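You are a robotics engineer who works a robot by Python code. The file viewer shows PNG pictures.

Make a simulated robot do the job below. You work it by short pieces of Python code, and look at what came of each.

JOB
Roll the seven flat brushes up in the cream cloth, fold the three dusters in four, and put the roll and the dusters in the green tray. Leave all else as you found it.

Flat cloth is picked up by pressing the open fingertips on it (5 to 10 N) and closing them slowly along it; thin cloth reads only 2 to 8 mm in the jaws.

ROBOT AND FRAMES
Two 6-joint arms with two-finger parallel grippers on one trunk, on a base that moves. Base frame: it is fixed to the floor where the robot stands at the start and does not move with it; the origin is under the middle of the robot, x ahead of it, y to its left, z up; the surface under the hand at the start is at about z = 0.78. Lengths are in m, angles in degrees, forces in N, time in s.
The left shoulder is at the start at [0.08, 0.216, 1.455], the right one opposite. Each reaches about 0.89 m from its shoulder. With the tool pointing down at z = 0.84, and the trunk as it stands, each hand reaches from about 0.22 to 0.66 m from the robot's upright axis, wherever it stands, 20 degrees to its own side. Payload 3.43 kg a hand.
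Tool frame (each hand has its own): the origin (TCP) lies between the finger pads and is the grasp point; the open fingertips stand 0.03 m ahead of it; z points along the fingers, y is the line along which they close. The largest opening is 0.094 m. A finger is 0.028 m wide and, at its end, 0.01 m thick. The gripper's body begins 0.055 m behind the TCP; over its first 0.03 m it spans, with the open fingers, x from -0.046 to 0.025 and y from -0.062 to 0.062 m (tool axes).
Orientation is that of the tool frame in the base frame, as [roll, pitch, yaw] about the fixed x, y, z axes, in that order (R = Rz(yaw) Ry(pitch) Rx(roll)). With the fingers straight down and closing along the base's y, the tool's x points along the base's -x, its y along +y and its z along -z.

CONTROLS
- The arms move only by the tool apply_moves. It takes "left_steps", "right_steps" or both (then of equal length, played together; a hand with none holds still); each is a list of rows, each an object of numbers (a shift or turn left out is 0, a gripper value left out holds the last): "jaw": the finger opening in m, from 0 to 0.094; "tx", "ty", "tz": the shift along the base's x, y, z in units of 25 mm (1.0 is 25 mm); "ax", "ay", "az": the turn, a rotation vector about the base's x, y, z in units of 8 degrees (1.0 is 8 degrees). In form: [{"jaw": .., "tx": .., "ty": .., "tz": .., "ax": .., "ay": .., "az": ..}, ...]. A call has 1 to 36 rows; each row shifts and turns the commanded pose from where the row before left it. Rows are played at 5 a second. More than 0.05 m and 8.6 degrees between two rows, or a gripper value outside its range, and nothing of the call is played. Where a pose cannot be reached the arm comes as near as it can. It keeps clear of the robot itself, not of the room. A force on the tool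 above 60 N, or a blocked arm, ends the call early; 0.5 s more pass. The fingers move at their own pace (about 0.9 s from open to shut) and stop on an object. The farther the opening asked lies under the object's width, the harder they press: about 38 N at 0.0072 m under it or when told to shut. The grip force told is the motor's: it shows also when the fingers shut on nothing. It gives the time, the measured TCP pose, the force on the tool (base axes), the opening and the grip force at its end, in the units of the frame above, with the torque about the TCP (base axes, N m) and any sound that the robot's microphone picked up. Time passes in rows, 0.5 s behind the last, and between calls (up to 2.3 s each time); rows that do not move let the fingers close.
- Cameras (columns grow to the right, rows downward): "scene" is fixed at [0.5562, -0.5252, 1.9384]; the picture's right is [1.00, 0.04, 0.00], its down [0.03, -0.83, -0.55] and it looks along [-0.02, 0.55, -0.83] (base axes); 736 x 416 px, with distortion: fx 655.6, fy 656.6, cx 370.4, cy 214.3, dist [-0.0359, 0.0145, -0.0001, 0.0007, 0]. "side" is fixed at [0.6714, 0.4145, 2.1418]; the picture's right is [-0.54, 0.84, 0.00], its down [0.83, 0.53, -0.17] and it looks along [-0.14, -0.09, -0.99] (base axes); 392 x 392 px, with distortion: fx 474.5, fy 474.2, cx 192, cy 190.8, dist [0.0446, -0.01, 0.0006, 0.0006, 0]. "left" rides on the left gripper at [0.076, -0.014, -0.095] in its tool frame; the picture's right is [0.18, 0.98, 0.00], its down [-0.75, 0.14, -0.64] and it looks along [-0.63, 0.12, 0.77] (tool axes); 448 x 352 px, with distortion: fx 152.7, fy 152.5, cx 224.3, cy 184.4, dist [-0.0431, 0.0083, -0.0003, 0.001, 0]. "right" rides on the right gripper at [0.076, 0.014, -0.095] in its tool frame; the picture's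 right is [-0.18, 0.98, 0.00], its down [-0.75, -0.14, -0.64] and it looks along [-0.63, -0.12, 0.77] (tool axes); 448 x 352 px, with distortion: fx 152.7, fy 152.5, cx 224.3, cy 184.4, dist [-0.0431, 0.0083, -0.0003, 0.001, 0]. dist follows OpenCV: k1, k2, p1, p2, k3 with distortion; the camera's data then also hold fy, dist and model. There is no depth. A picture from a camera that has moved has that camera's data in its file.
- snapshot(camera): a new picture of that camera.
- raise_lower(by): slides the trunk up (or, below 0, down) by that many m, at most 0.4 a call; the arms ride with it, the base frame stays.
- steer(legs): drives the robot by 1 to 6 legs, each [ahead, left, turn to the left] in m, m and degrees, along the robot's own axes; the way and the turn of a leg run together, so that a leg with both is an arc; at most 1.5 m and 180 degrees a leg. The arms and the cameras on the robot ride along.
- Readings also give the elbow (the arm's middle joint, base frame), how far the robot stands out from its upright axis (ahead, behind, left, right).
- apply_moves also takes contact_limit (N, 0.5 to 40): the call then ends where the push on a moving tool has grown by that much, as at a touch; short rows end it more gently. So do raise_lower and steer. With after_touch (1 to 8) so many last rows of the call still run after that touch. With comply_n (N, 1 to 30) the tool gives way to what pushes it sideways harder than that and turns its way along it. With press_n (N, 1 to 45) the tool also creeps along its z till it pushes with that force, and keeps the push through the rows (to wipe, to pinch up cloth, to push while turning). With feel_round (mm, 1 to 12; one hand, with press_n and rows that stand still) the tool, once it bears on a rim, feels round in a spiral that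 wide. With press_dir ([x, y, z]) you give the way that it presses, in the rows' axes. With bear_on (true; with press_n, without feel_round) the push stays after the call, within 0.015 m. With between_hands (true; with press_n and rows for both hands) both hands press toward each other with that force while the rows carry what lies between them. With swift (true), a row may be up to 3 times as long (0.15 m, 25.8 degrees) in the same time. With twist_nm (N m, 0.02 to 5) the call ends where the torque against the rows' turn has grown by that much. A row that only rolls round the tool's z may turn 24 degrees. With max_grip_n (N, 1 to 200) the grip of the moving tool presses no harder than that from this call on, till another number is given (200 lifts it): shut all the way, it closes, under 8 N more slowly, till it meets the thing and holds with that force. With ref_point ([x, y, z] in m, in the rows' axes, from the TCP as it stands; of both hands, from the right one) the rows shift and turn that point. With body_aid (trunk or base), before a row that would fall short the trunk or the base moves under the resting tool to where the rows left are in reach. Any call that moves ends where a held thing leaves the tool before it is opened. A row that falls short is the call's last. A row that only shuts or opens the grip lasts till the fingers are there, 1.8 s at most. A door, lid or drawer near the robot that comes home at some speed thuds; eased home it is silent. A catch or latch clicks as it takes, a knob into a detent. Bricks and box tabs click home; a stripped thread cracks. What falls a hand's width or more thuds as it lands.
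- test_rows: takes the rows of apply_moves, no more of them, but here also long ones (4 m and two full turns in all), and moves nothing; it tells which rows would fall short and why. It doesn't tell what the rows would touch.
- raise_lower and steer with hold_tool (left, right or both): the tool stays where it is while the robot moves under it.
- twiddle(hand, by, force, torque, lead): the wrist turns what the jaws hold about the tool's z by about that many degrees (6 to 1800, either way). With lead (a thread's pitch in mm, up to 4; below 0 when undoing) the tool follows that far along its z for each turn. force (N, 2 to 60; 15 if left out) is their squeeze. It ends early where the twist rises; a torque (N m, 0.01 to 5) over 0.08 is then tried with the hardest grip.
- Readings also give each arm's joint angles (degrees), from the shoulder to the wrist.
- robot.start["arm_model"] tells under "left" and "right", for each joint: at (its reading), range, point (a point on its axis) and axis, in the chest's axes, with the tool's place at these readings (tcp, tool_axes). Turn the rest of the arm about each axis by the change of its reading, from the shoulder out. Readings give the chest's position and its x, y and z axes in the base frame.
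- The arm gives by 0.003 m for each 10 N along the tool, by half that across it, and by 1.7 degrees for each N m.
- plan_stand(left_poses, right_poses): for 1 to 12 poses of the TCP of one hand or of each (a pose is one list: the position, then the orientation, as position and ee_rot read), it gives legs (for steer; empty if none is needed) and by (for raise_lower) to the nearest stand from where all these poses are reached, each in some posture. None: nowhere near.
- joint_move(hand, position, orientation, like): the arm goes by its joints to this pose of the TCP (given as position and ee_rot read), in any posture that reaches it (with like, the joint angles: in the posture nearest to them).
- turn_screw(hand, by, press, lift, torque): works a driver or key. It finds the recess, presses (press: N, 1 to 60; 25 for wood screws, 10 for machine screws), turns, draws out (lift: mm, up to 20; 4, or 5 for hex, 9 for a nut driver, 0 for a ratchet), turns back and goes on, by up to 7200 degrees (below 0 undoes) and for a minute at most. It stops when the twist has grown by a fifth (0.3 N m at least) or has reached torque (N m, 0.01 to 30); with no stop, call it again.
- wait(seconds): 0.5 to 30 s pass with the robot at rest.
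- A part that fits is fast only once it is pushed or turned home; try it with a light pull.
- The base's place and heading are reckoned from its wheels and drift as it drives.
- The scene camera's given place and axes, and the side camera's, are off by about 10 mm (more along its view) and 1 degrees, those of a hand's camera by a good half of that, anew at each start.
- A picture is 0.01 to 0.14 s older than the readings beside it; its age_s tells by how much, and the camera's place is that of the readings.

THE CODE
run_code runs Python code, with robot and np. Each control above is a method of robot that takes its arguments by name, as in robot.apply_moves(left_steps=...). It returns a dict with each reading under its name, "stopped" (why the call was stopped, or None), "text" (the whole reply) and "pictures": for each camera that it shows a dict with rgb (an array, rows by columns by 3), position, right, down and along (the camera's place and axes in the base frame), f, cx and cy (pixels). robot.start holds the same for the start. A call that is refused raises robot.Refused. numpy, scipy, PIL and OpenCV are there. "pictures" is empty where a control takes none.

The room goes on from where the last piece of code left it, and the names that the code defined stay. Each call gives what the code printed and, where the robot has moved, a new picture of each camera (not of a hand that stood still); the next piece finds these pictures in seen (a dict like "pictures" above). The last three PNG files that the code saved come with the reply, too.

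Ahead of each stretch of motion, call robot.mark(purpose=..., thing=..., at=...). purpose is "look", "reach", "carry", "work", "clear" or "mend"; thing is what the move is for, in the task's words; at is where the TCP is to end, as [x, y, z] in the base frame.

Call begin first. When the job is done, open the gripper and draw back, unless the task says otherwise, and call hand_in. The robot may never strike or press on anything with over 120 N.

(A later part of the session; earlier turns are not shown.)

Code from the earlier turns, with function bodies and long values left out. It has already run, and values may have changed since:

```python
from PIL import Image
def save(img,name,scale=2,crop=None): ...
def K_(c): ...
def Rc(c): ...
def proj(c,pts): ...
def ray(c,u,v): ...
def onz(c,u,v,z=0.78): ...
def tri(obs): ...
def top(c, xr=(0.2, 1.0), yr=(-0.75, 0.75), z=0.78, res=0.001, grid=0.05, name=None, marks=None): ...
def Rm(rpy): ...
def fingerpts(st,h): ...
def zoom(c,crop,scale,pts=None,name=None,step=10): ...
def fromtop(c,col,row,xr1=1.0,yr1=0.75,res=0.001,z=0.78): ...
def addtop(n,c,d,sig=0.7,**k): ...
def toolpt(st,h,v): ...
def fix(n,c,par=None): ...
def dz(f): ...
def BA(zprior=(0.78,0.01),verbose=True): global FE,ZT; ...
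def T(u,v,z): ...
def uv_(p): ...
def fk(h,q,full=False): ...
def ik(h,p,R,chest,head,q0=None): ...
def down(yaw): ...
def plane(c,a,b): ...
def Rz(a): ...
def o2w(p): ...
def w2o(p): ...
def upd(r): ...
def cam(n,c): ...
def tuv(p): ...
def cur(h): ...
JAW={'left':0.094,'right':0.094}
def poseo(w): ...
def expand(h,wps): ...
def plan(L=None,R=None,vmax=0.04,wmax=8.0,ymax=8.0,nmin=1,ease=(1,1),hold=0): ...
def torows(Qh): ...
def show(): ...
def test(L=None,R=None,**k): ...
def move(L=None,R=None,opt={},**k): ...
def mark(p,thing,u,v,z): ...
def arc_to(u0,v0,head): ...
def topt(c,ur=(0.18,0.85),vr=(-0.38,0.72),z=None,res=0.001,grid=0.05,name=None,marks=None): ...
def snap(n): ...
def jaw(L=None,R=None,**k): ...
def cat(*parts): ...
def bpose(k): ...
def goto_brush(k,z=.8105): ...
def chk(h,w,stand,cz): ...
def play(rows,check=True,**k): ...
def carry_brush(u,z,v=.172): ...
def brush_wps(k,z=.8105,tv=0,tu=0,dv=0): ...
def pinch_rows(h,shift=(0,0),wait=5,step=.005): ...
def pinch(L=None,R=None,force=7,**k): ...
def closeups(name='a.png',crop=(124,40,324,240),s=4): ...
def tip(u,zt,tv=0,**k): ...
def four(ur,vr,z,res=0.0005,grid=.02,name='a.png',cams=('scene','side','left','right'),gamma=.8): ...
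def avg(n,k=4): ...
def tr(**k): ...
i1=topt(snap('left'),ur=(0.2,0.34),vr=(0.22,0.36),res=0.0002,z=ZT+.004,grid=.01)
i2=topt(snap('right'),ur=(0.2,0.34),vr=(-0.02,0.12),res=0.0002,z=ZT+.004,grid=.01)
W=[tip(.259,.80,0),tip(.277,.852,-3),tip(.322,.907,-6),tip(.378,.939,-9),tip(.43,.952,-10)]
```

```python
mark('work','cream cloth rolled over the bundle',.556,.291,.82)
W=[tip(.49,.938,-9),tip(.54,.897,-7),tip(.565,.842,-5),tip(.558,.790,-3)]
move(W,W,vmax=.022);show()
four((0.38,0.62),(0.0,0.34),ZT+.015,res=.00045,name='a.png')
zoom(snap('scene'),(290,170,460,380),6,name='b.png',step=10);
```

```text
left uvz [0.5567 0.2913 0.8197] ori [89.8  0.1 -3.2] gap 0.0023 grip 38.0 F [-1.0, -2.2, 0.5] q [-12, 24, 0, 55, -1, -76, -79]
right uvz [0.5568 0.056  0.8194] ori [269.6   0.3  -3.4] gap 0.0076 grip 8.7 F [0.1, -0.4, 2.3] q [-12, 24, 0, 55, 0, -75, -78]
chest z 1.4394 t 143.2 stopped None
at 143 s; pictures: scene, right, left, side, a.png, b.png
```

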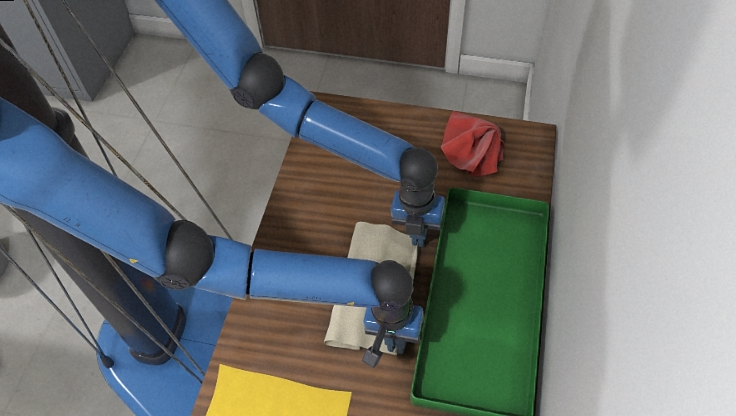

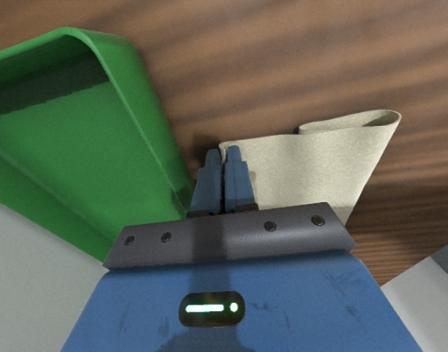

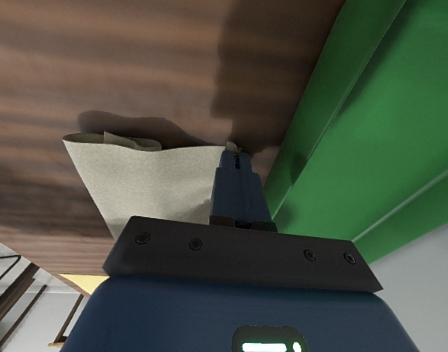

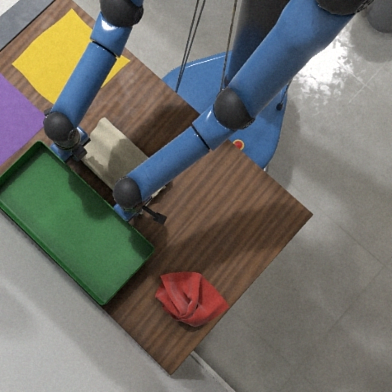

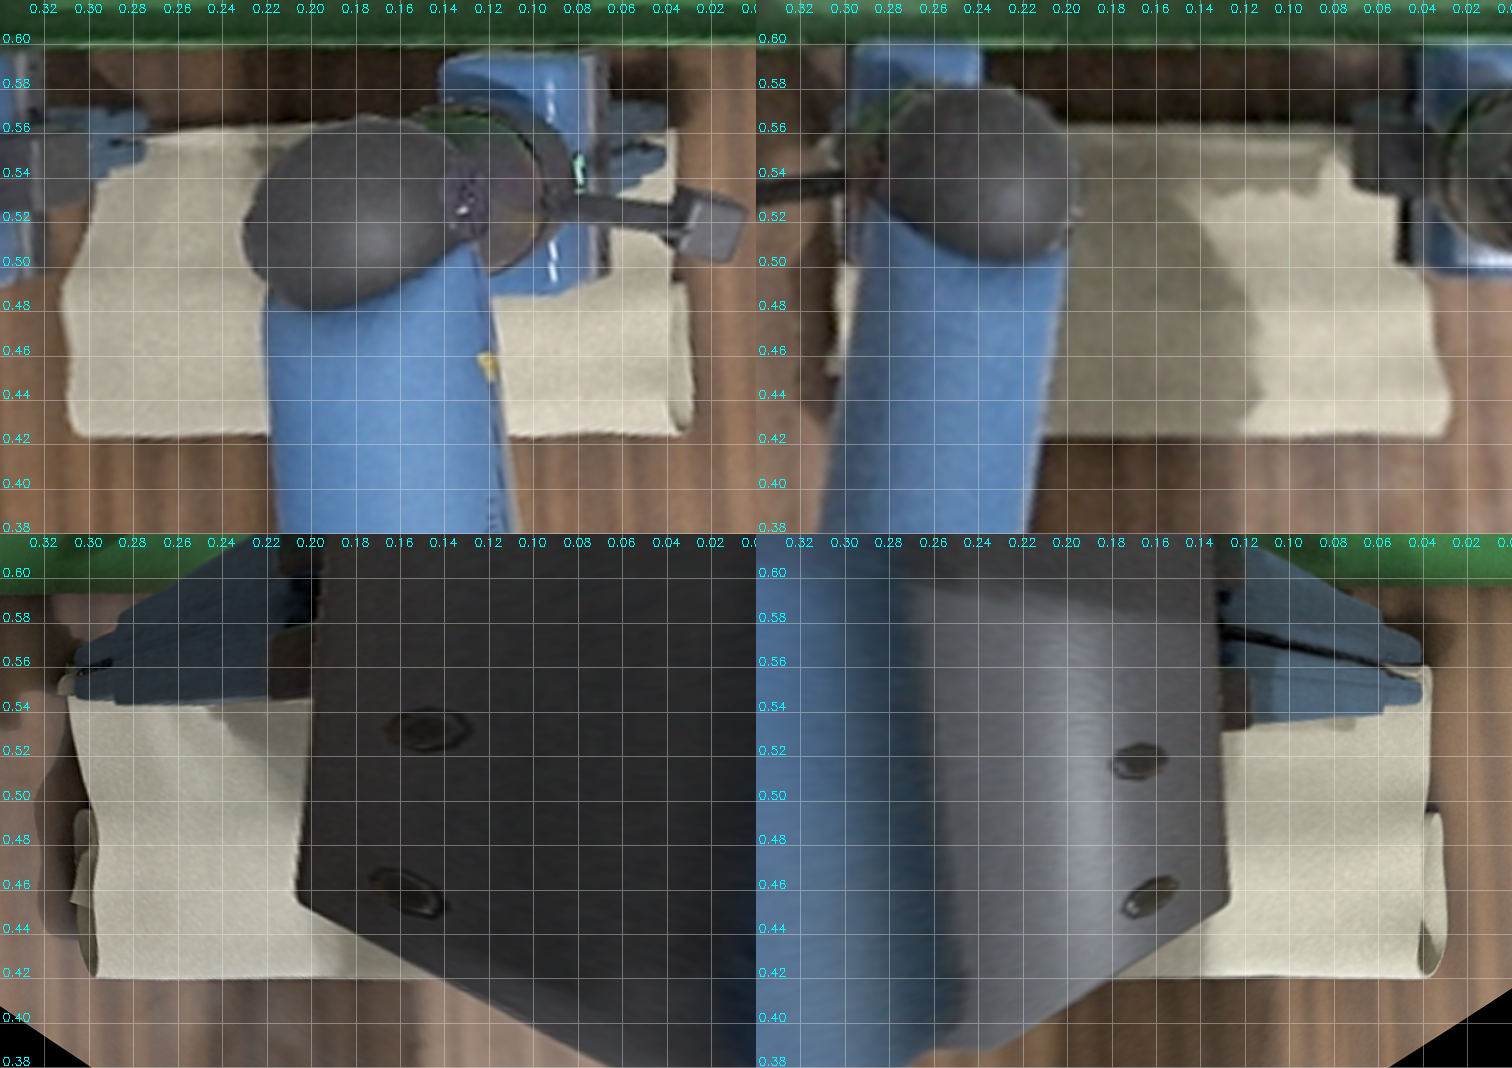

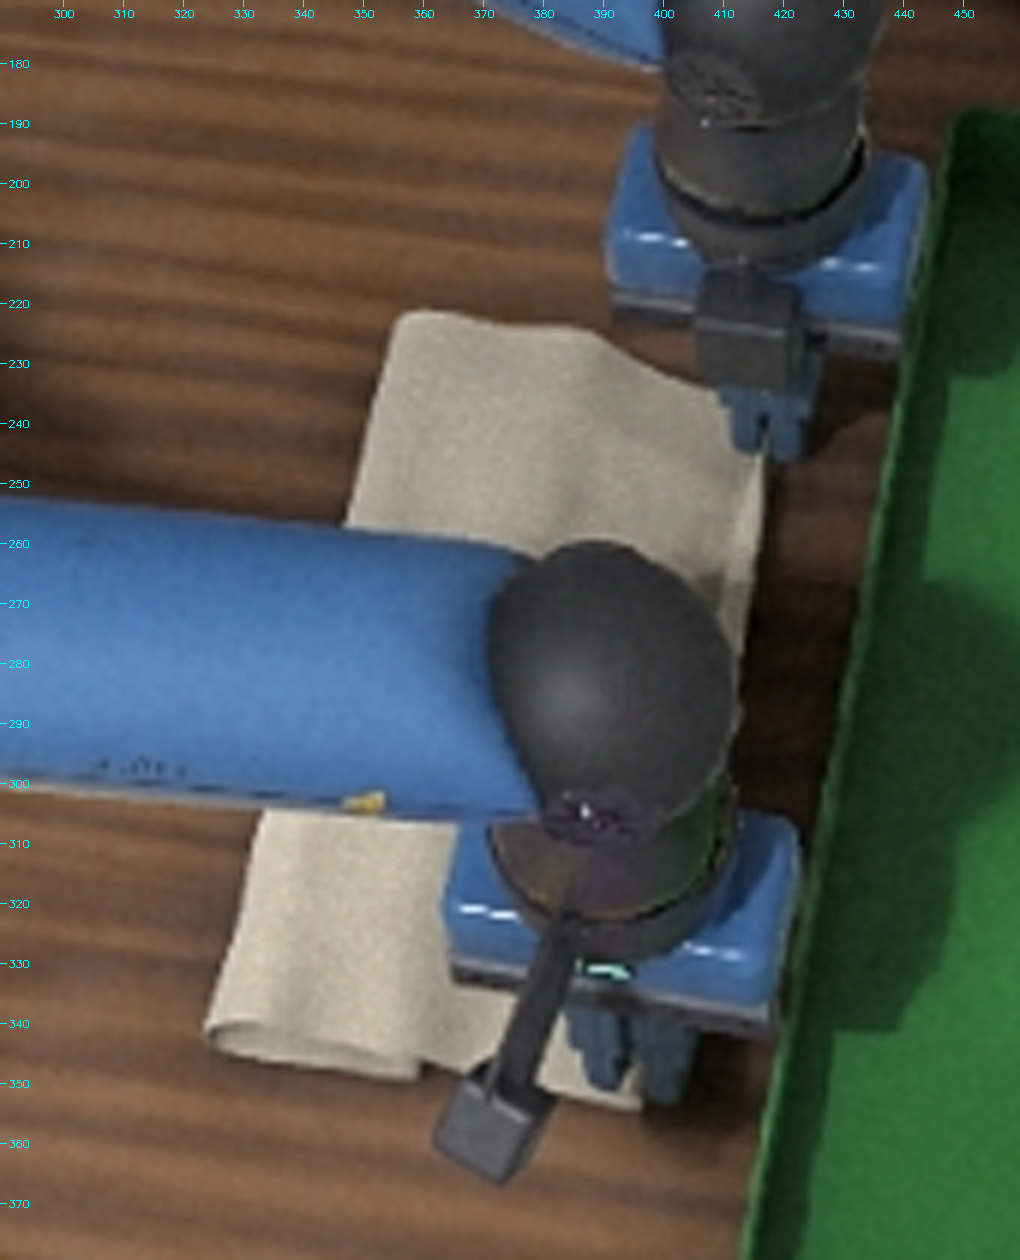

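```python
mark('clear','cream cloth corners',.556,.291,.86)
rows,Q=plan([dict(dz=.003,du=.003,jaw=.022)],[dict(dz=.003,du=.003,jaw=.024)],hold=2);play(rows)
mark('reach','the roll',.459,.234,.815)
move([tip(.561,.815,-2),tip(.52,.835,0,v=.26,jaw=.07),tip(.459,.826,0,v=.234,jaw=.094,yaw=90)],[tip(.561,.815,-2),tip(.52,.835,0,v=.085,jaw=.07),tip(.459,.826,0,v=.11,jaw=.094,yaw=270)],vmax=.025);show()
four((0.38,0.62),(0.0,0.34),ZT+.015,res=.00045,name='a.png')
zoom(snap('scene'),(290,170,460,380),6,name='b.png',step=10);
```

```text
left uvz [0.4594 0.233  0.8564] ori [89.8  0.4 -0. ] gap 0.0935 grip 0.1 F [0.7, -0.9, 0.8] q [-22, 10, 0, 81, 0, -92, -69]
right uvz [0.4584 0.1111 0.8558] ori [270.    0.1  -0.1] gap 0.0927 grip 0.0 F [0.6, -1.3, 0.0] q [-22, 10, 0, 82, 0, -92, -68]
chest z 1.4394 t 145.9 stopped None
at 146 s; pictures: scene, right, left, side, a.png, b.png
```

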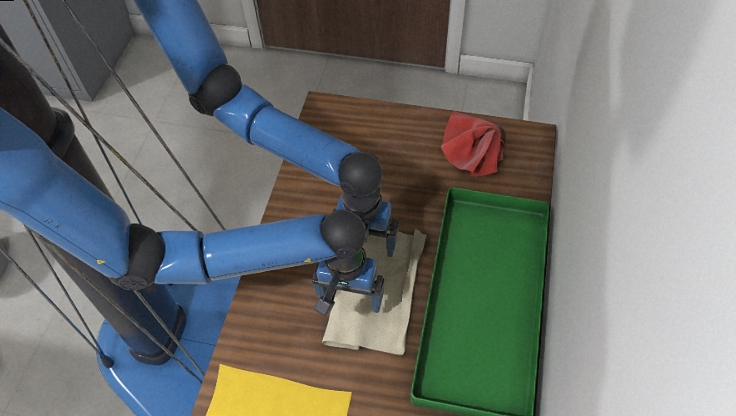

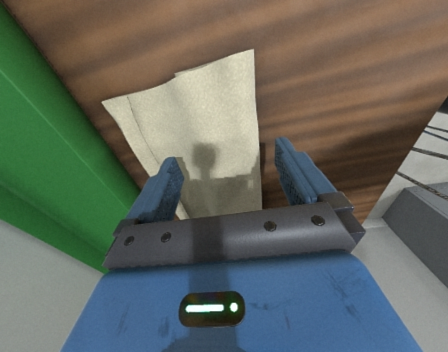

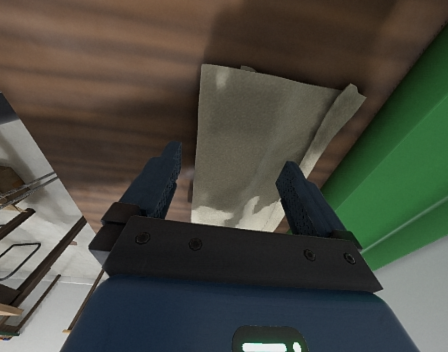

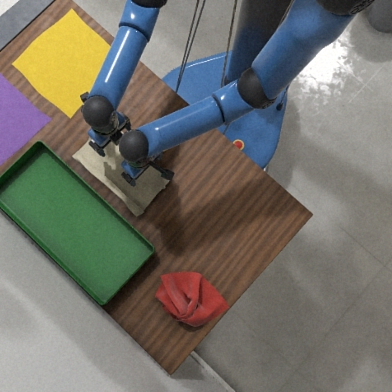

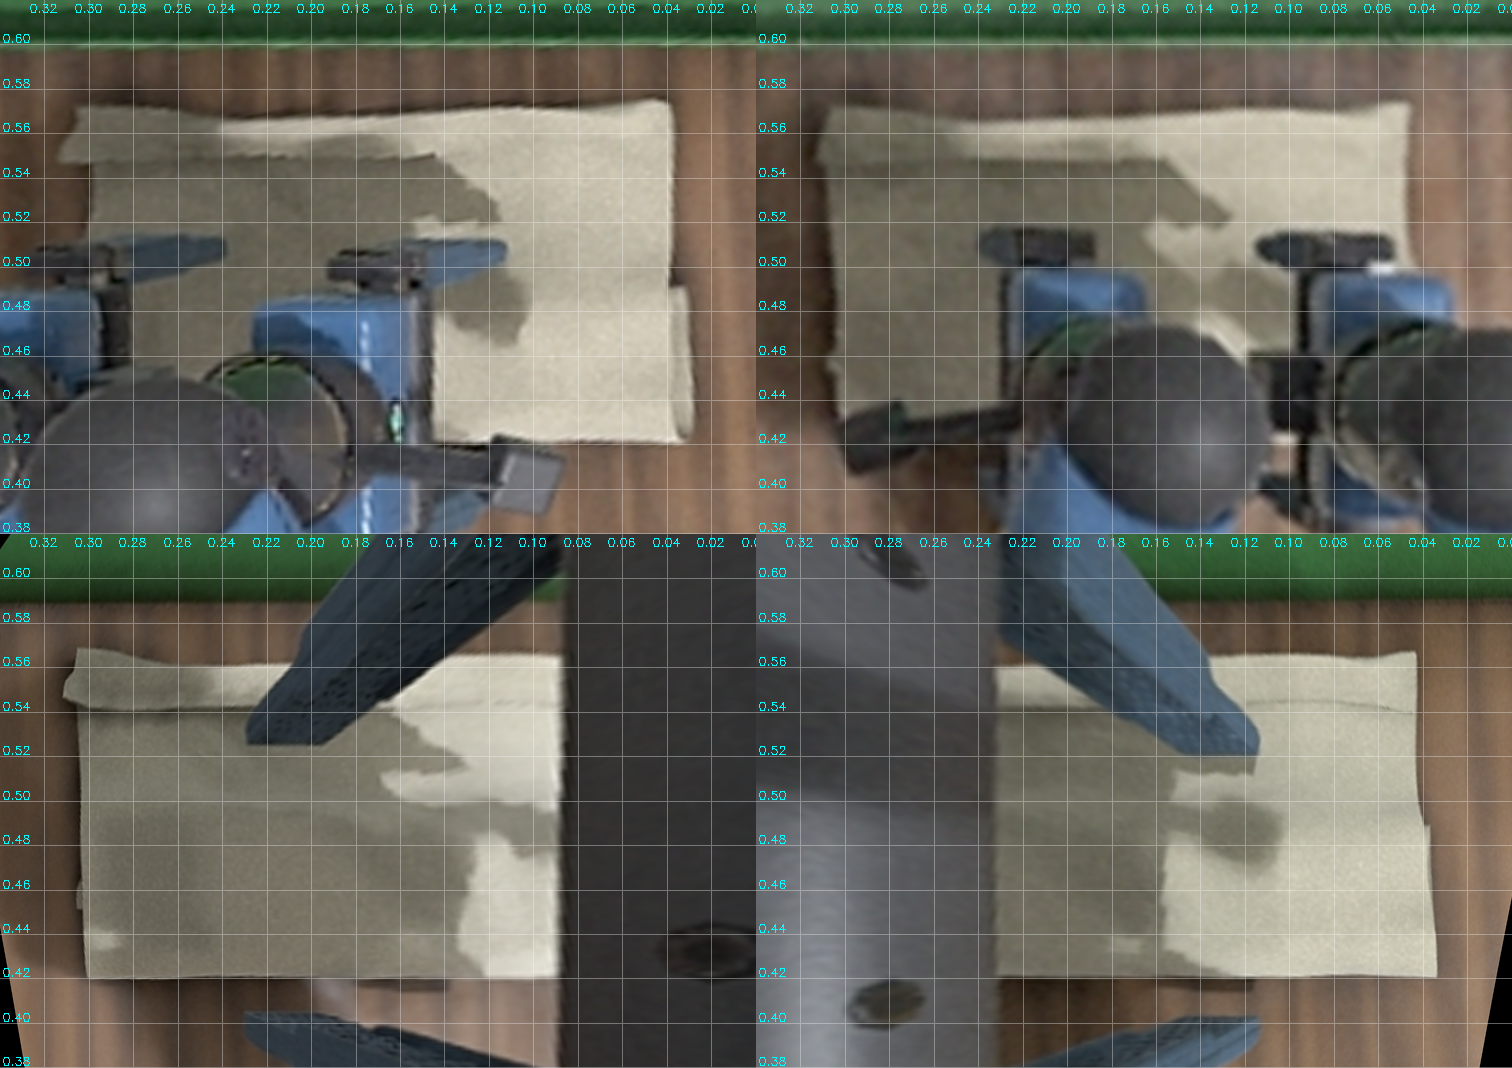

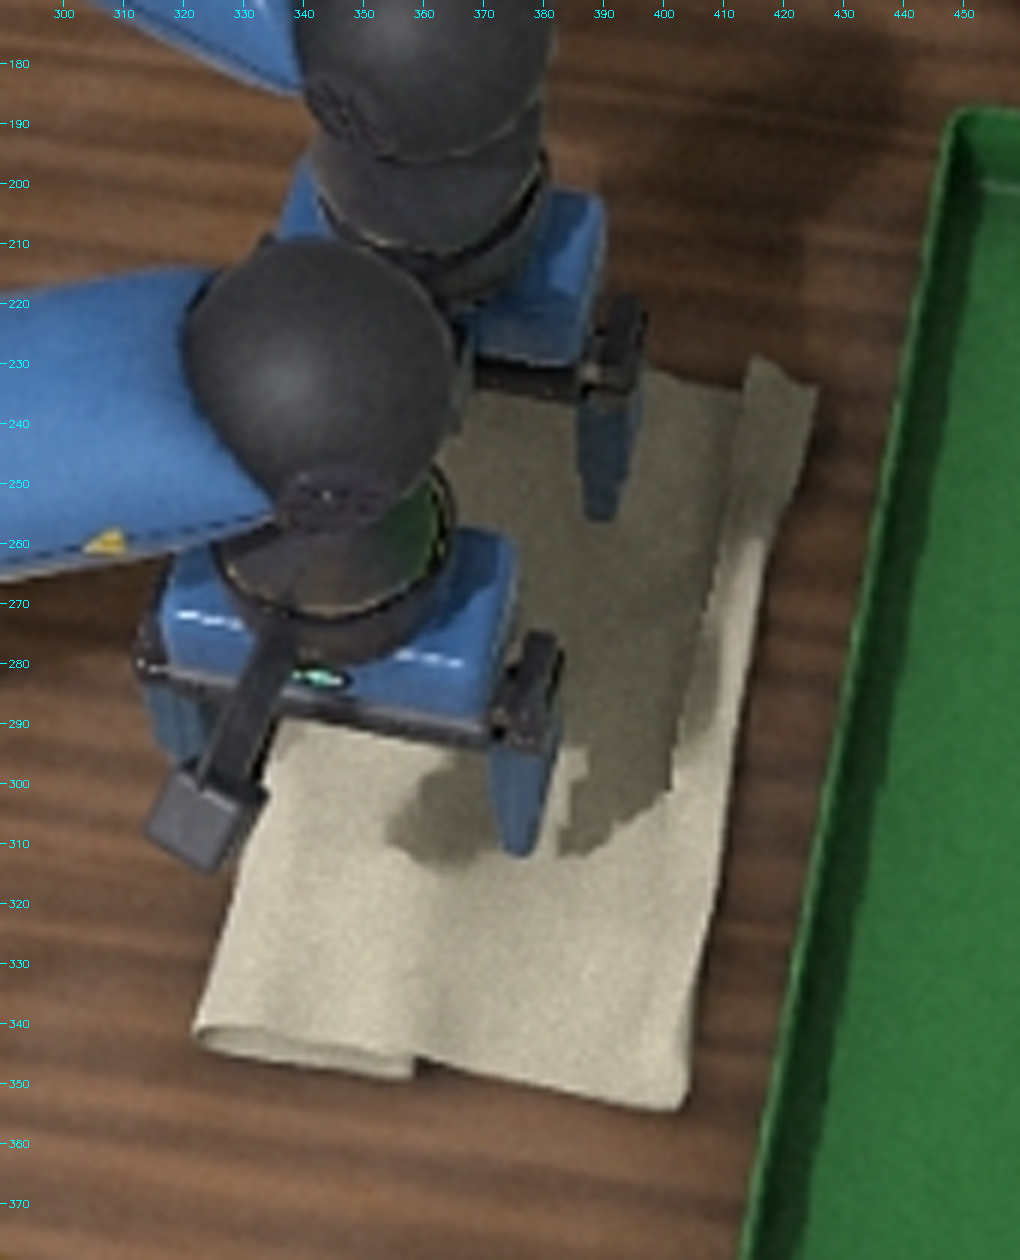

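```python
move([tip(.460,.7835,v=.234)],[tip(.460,.7835,v=.11)],vmax=.015);show()
mark('work','the roll',.46,.234,.814)
js=[.084,.075,.066,.058,.05,.05,.05]
play({h:[{'jaw':j} for j in js] for h in('left','right')},max_grip_n=12);show()
four((0.38,0.62),(0.0,0.34),ZT+.015,res=.00045,name='a.png')
zoom(snap('scene'),(290,170,460,380),6,name='b.png',step=10);closeups('c.png',crop=(124,30,324,230))
```

```text
left uvz [0.46   0.2342 0.8135] ori [89.9  0.4 -0. ] gap 0.0935 grip 0.0 F [0.1, -0.9, 1.5] q [-22, 11, 0, 72, 0, -84, -69]
right uvz [0.4603 0.1095 0.8132] ori [270.    0.2  -0. ] gap 0.0927 grip 0.1 F [1.1, -2.0, 2.3] q [-21, 11, 0, 72, 0, -83, -68]
chest z 1.4394 t 147.3 stopped None
left uvz [0.4602 0.2346 0.8135] ori [90.   0.2  0.1] gap 0.0547 grip 10.3 F [0.3, -1.7, 1.0] q [-22, 12, 0, 72, 0, -84, -69]
right uvz [0.4604 0.1093 0.8143] ori [270.    0.2  -0.1] gap 0.0555 grip 9.4 F [1.0, 0.0, 3.6] q [-21, 11, 0, 73, 0, -84, -68]
chest z 1.4394 t 152.3 stopped None
at 152 s; pictures: scene, right, left, side, a.png, b.png, c.png
```

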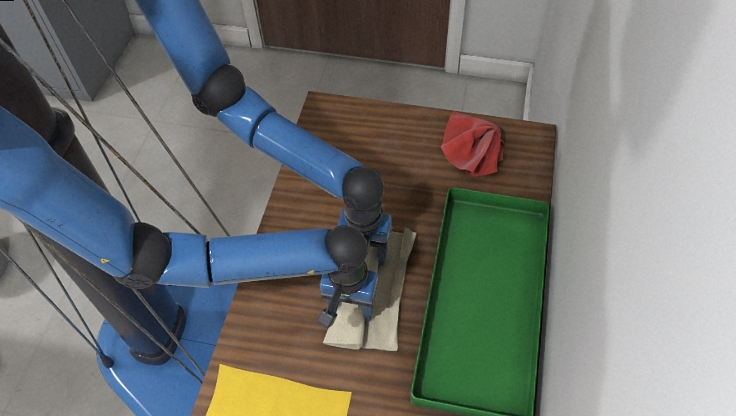

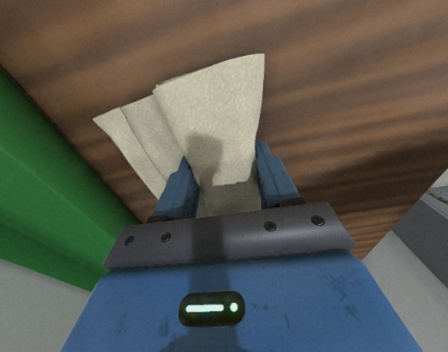

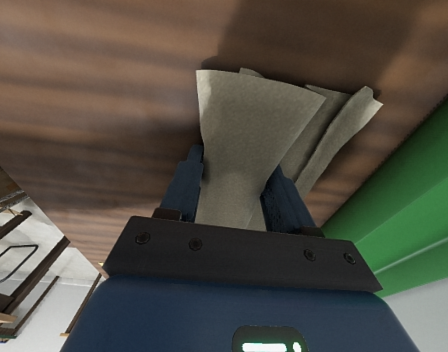

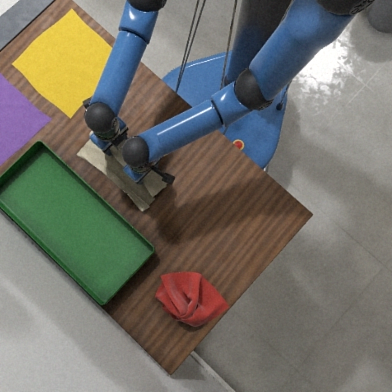

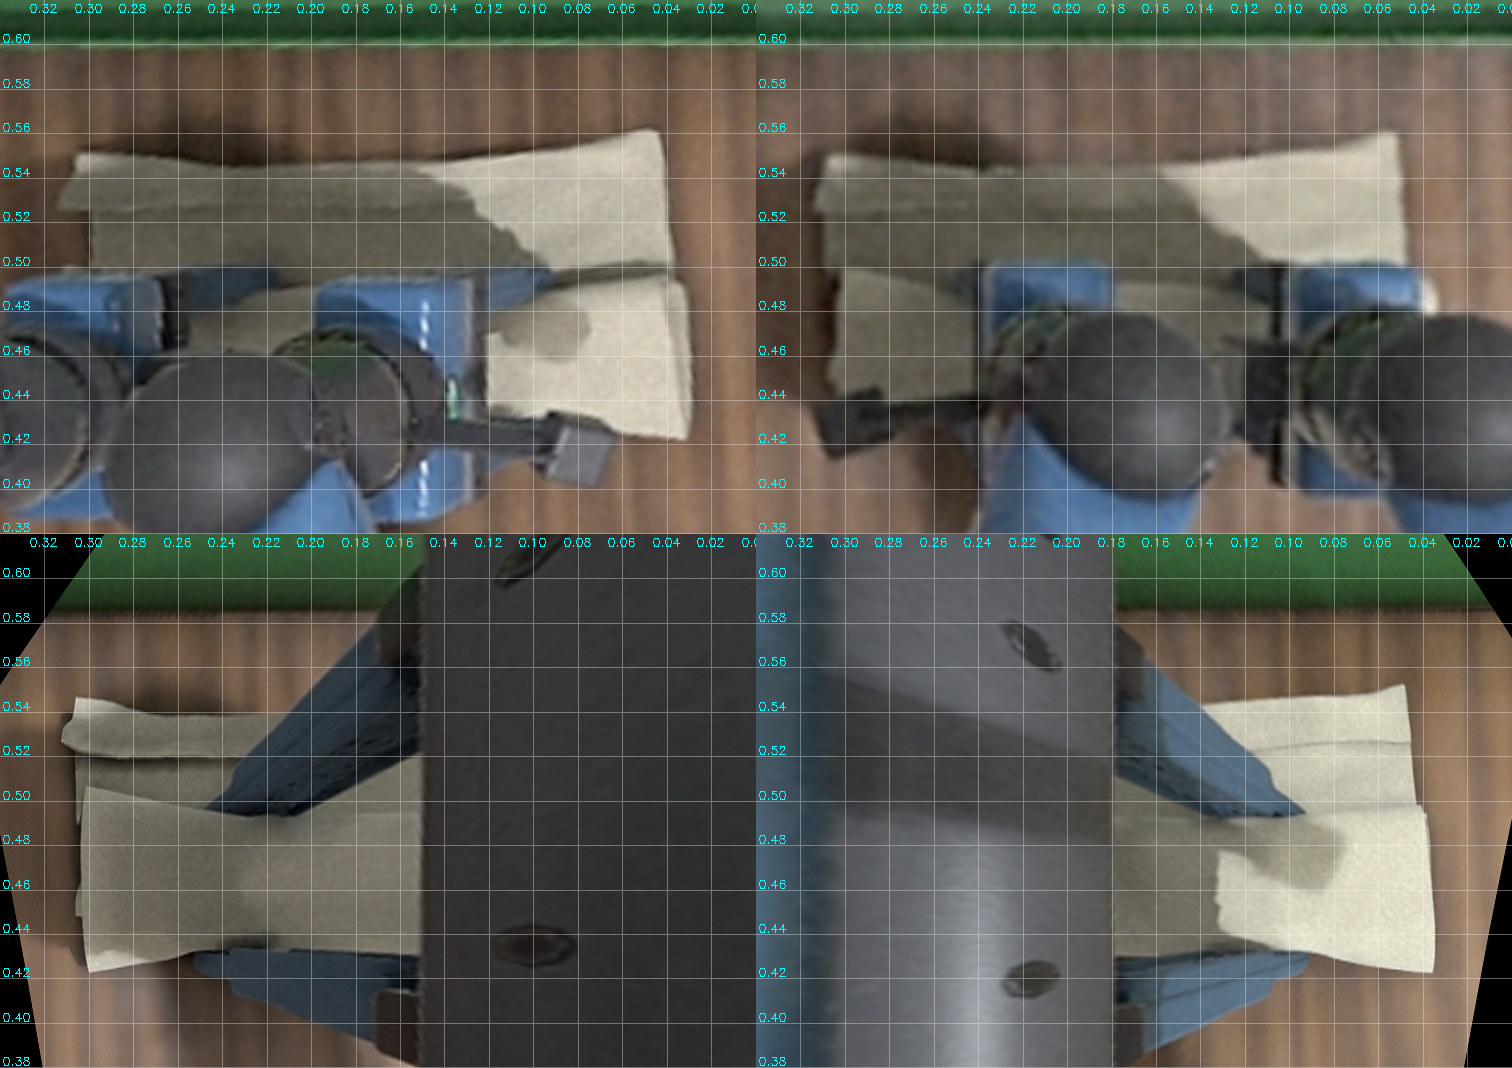

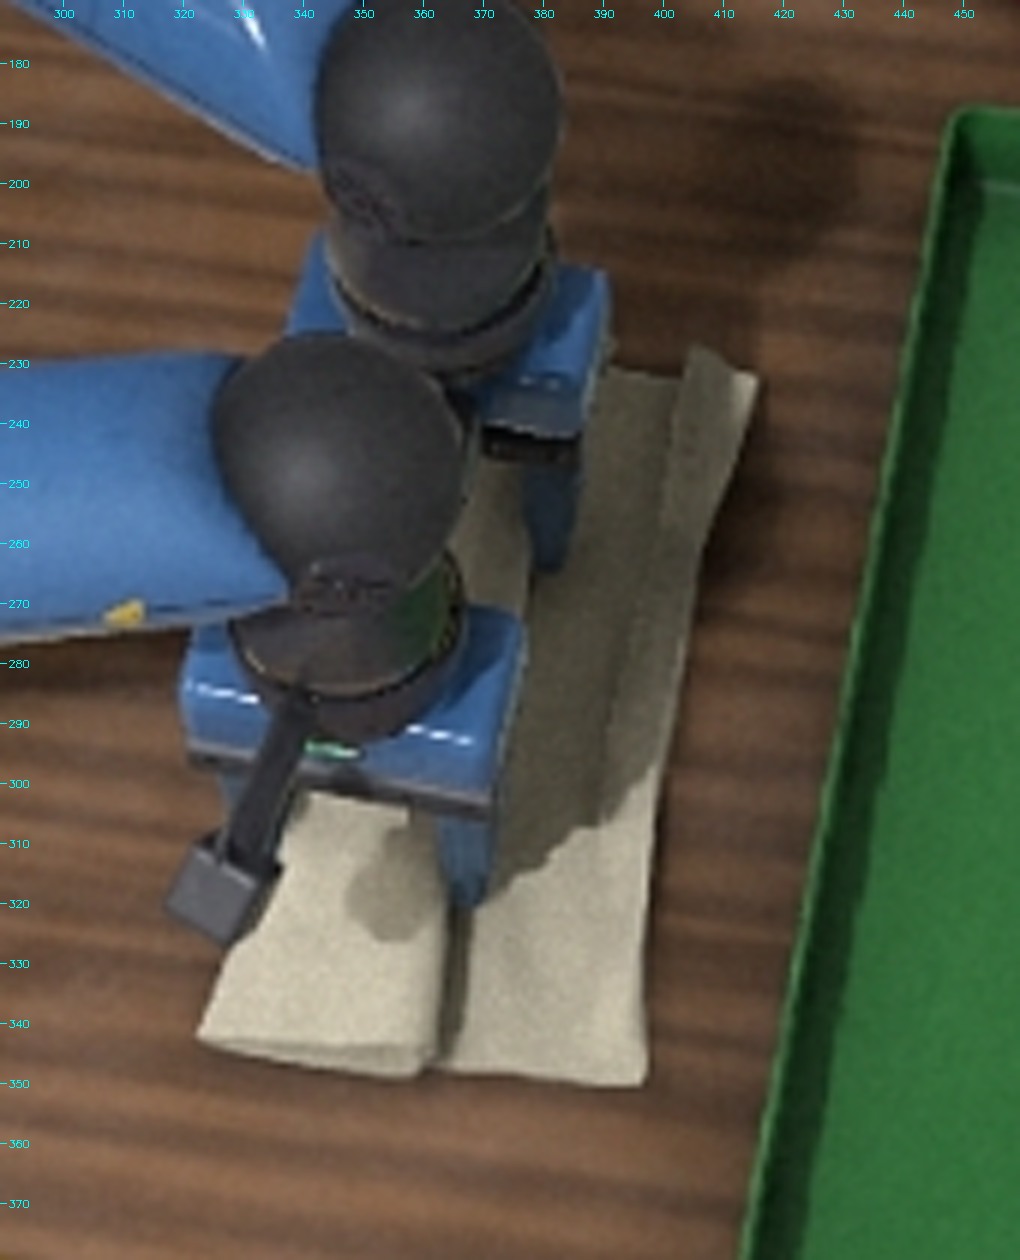

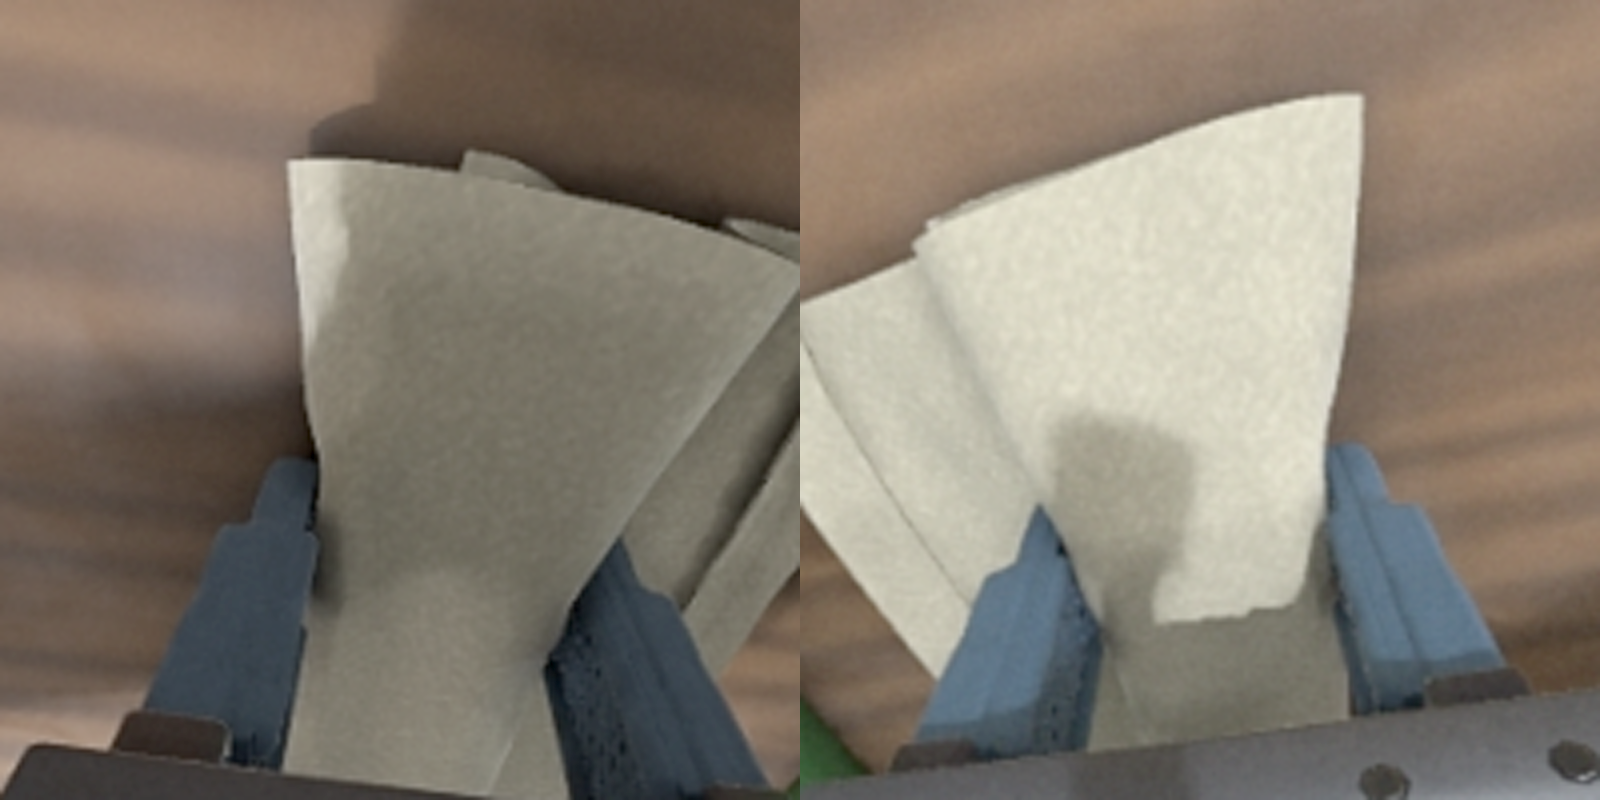

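```python
mark('work','the roll, loose end wound under',.43,.234,.905)
JAW['left']=JAW['right']=0.044
W=[tip(.46,.80,0),tip(.452,.845,0),tip(.425,.878,0)]
move(W,W,vmax=.02);show()
zoom(snap('scene'),(270,150,460,380),5,name='b.png',step=10);closeups('c.png',crop=(124,30,324,230))
```

```text
>> stopped in row 5 (left hand): the held thing left the tool; the commanded pose is now the measured one
left uvz [0.449  0.2349 0.8789] ori [90.   0.2 -0.2] gap 0.0464 grip 0.0 F [0.1, -0.4, -1.0] q [-22, 8, 0, 88, 0, -96, -68]
right uvz [0.4495 0.1092 0.8783] ori [270.    0.2   0.2] gap 0.0441 grip 0.1 F [1.7, -1.4, 0.4] q [-22, 8, 0, 88, 0, -96, -68]
chest z 1.4393 t 153.7 stopped stopped in row 5 (left hand): the held thing left the tool; the commanded pose is now the measured one
at 154 s; pictures: scene, right, left, side, b.png, c.png
```

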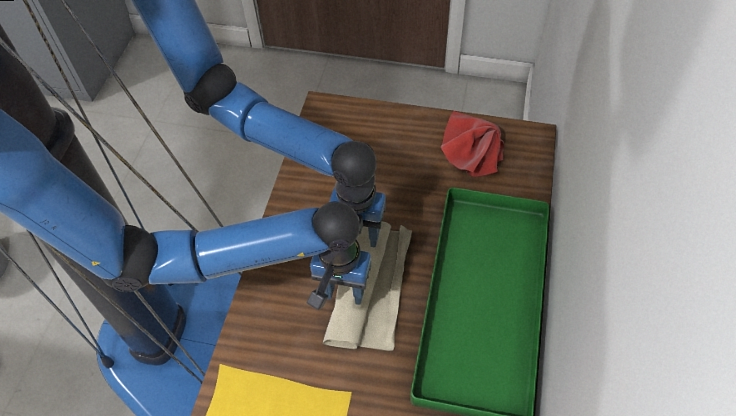

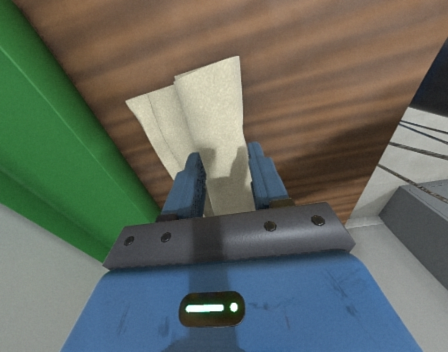

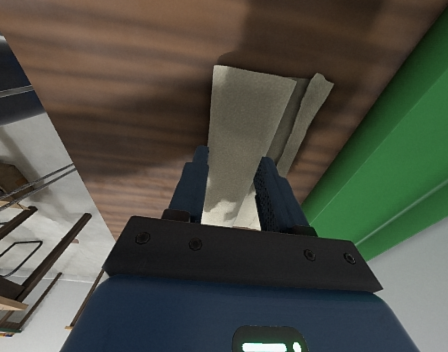

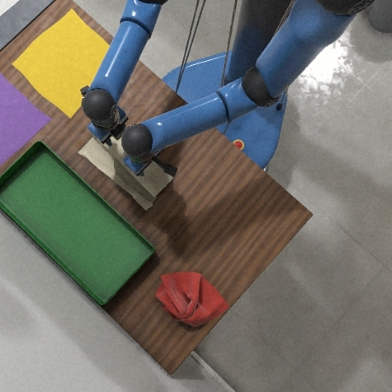

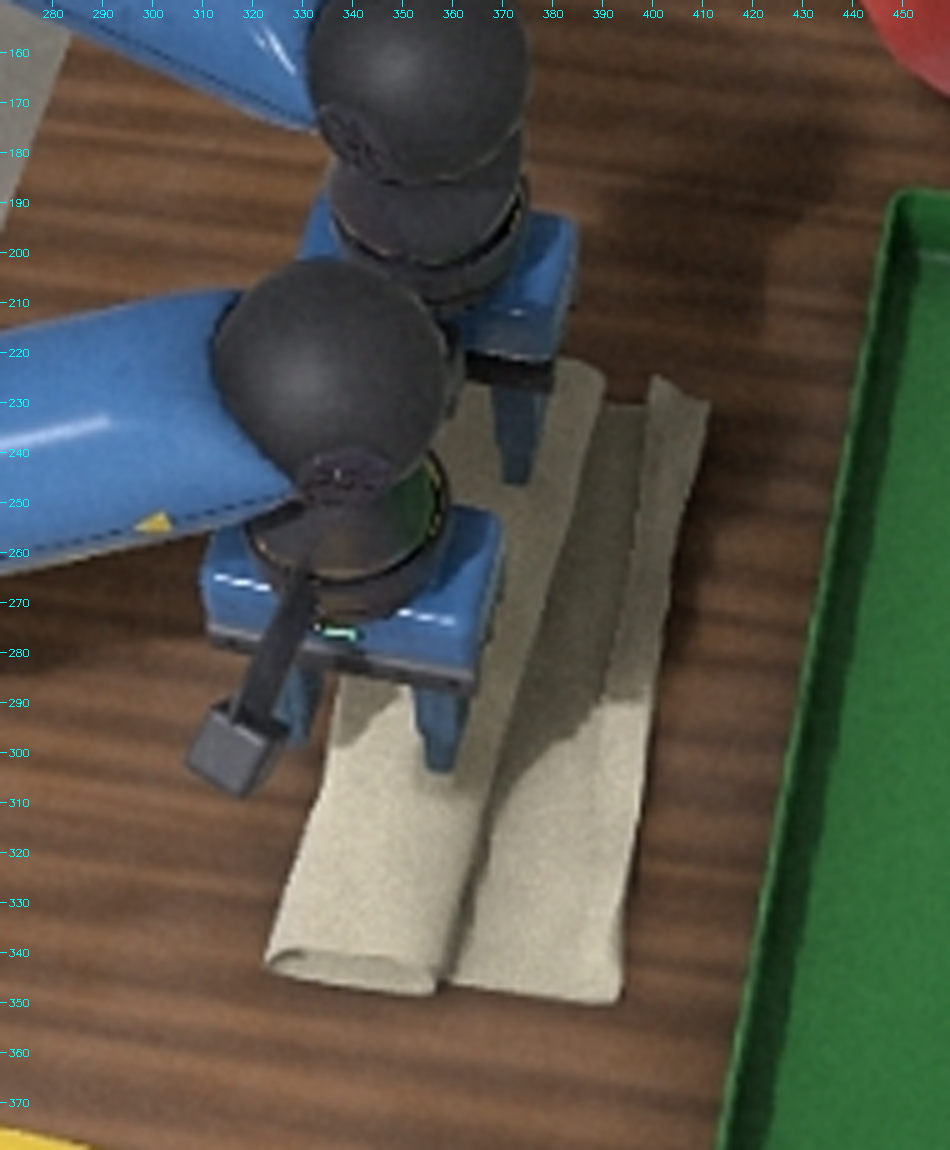

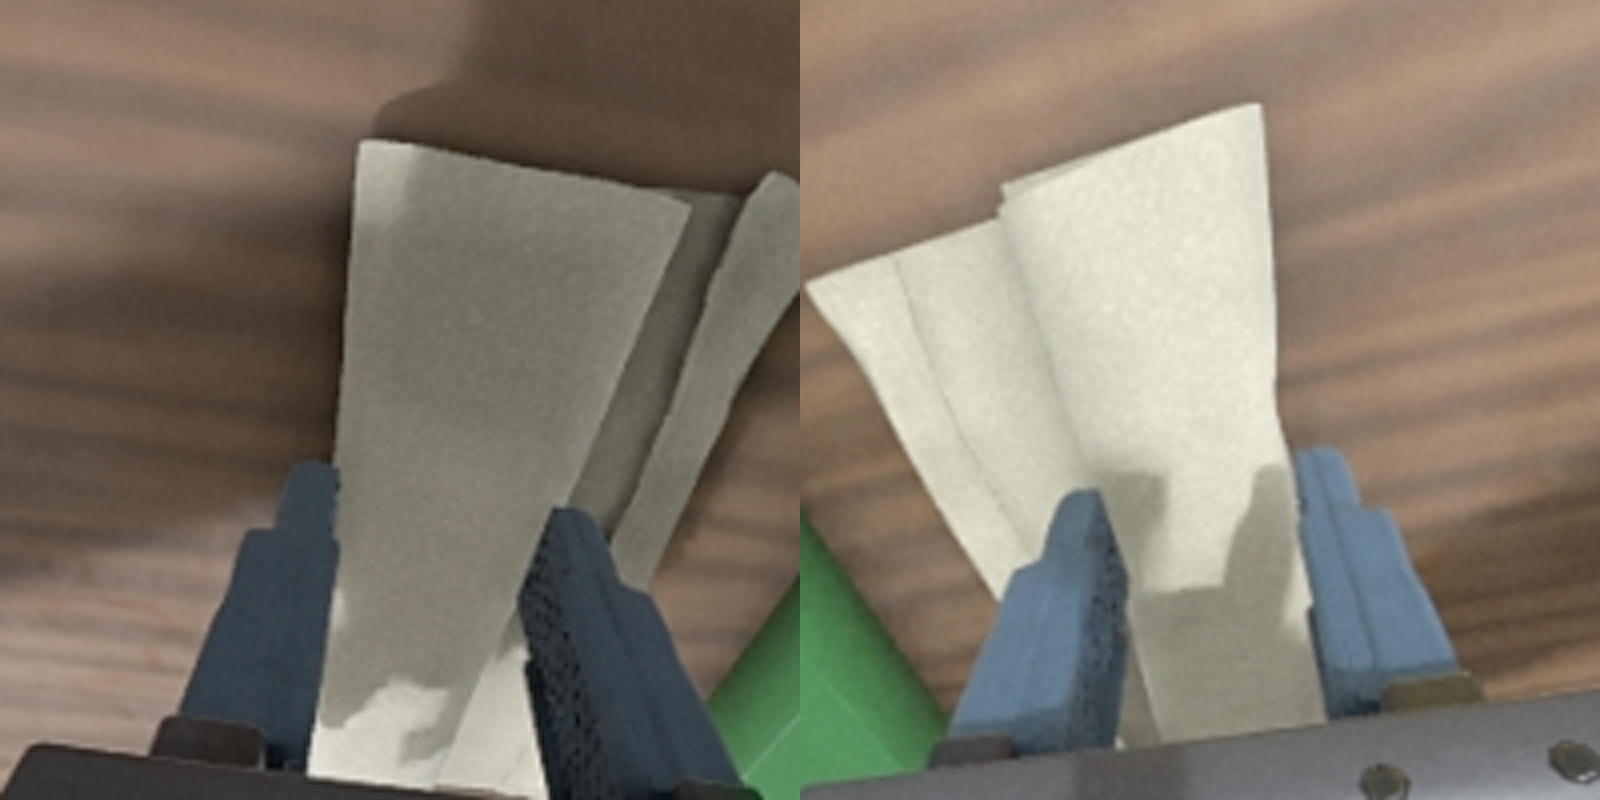

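```python
four((0.38,0.60),(0.0,0.34),ZT+.018,res=.00045,name='a.png')
zoom(avg('scene'),(310,315,410,360),12,name='b.png',step=10);
```

```text
at 154 s; pictures: a.png, b.png
```

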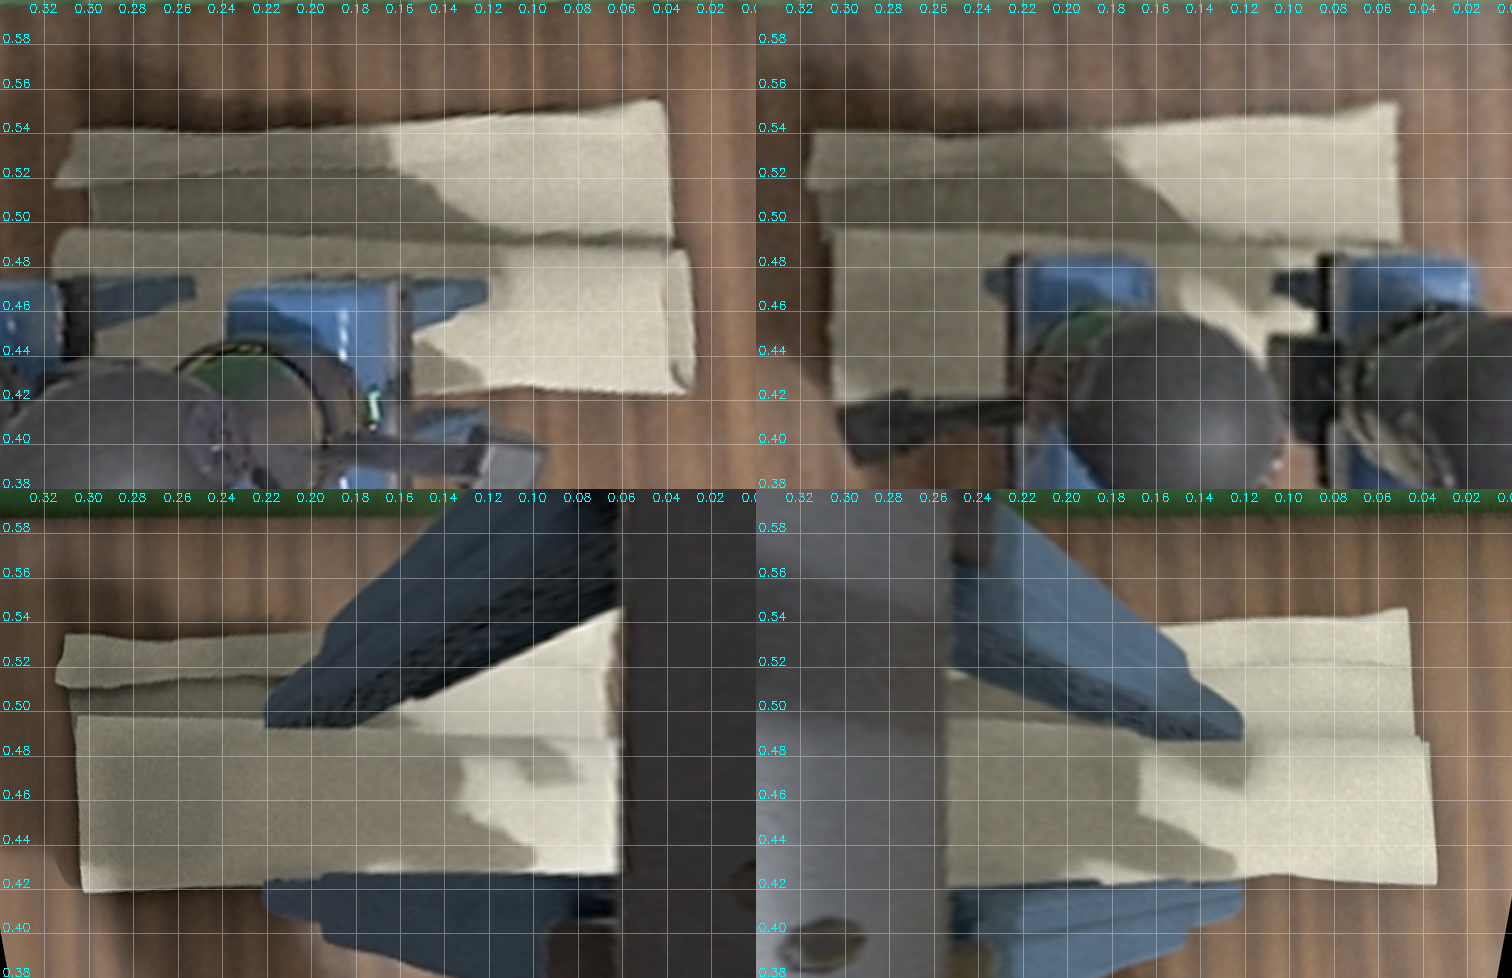

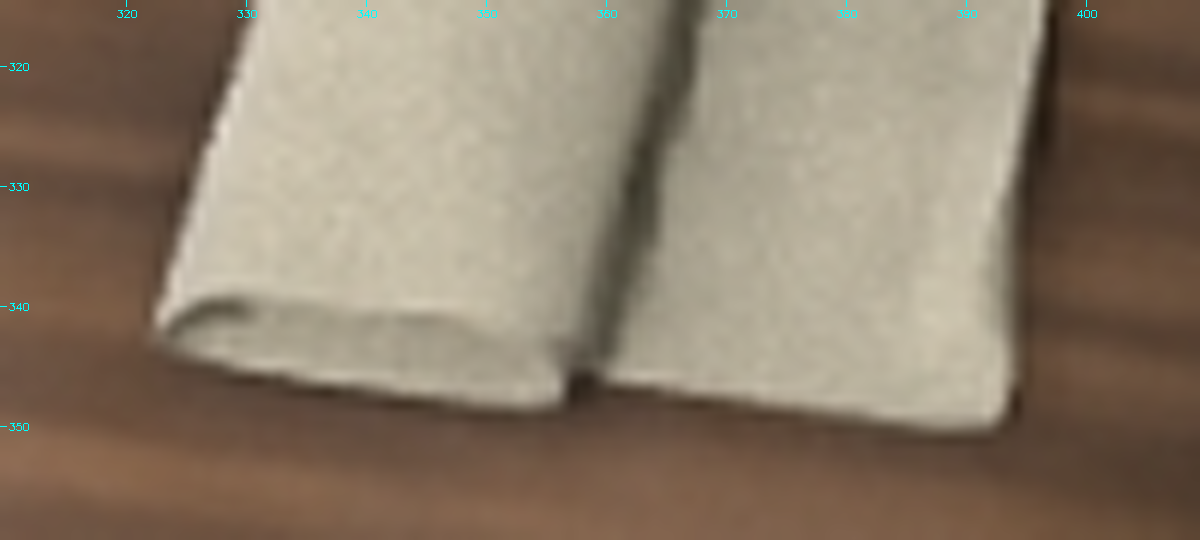

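```python
mark('mend','the roll',.457,.234,.811)
move([tip(.457,.828,-2,jaw=.092),tip(.458,.815,-3),tip(.458,.7808,-3)],[tip(.457,.828,-2,jaw=.092,v=.11),tip(.458,.815,-3),tip(.458,.7808,-3)],vmax=.014);show()
js=[.08,.07,.06,.05,.04,.03,.02,.0]
play({h:[{'jaw':j} for j in js] for h in('left','right')},max_grip_n=30);show()
zoom(snap('scene'),(290,170,460,380),6,name='b.png',step=10);closeups('c.png',crop=(124,30,324,230))
```

```text
left uvz [0.4569 0.2345 0.8126] ori [90.   0.2 -2.7] gap 0.092 grip 0.1 F [1.0, -1.7, 4.5] q [-22, 10, 0, 74, -1, -81, -68]
right uvz [0.4574 0.1102 0.8126] ori [270.1   0.3  -2.7] gap 0.0916 grip 0.0 F [1.5, -1.3, 4.6] q [-22, 9, 0, 74, -1, -81, -68]
chest z 1.4396 t 155.3 stopped None
left uvz [0.4529 0.2349 0.8122] ori [90.1  0.1 -2.3] gap 0.0422 grip 28.1 F [-6.5, -0.4, 4.3] q [-22, 9, 0, 74, -1, -82, -68]
right uvz [0.4524 0.1101 0.8122] ori [270.2   0.2  -2.6] gap 0.041 grip 28.9 F [-6.0, 1.8, 4.9] q [-22, 9, 0, 75, -1, -82, -68]
chest z 1.4394 t 160.7 stopped None
at 162 s; pictures: scene, right, left, side, b.png, c.png
```

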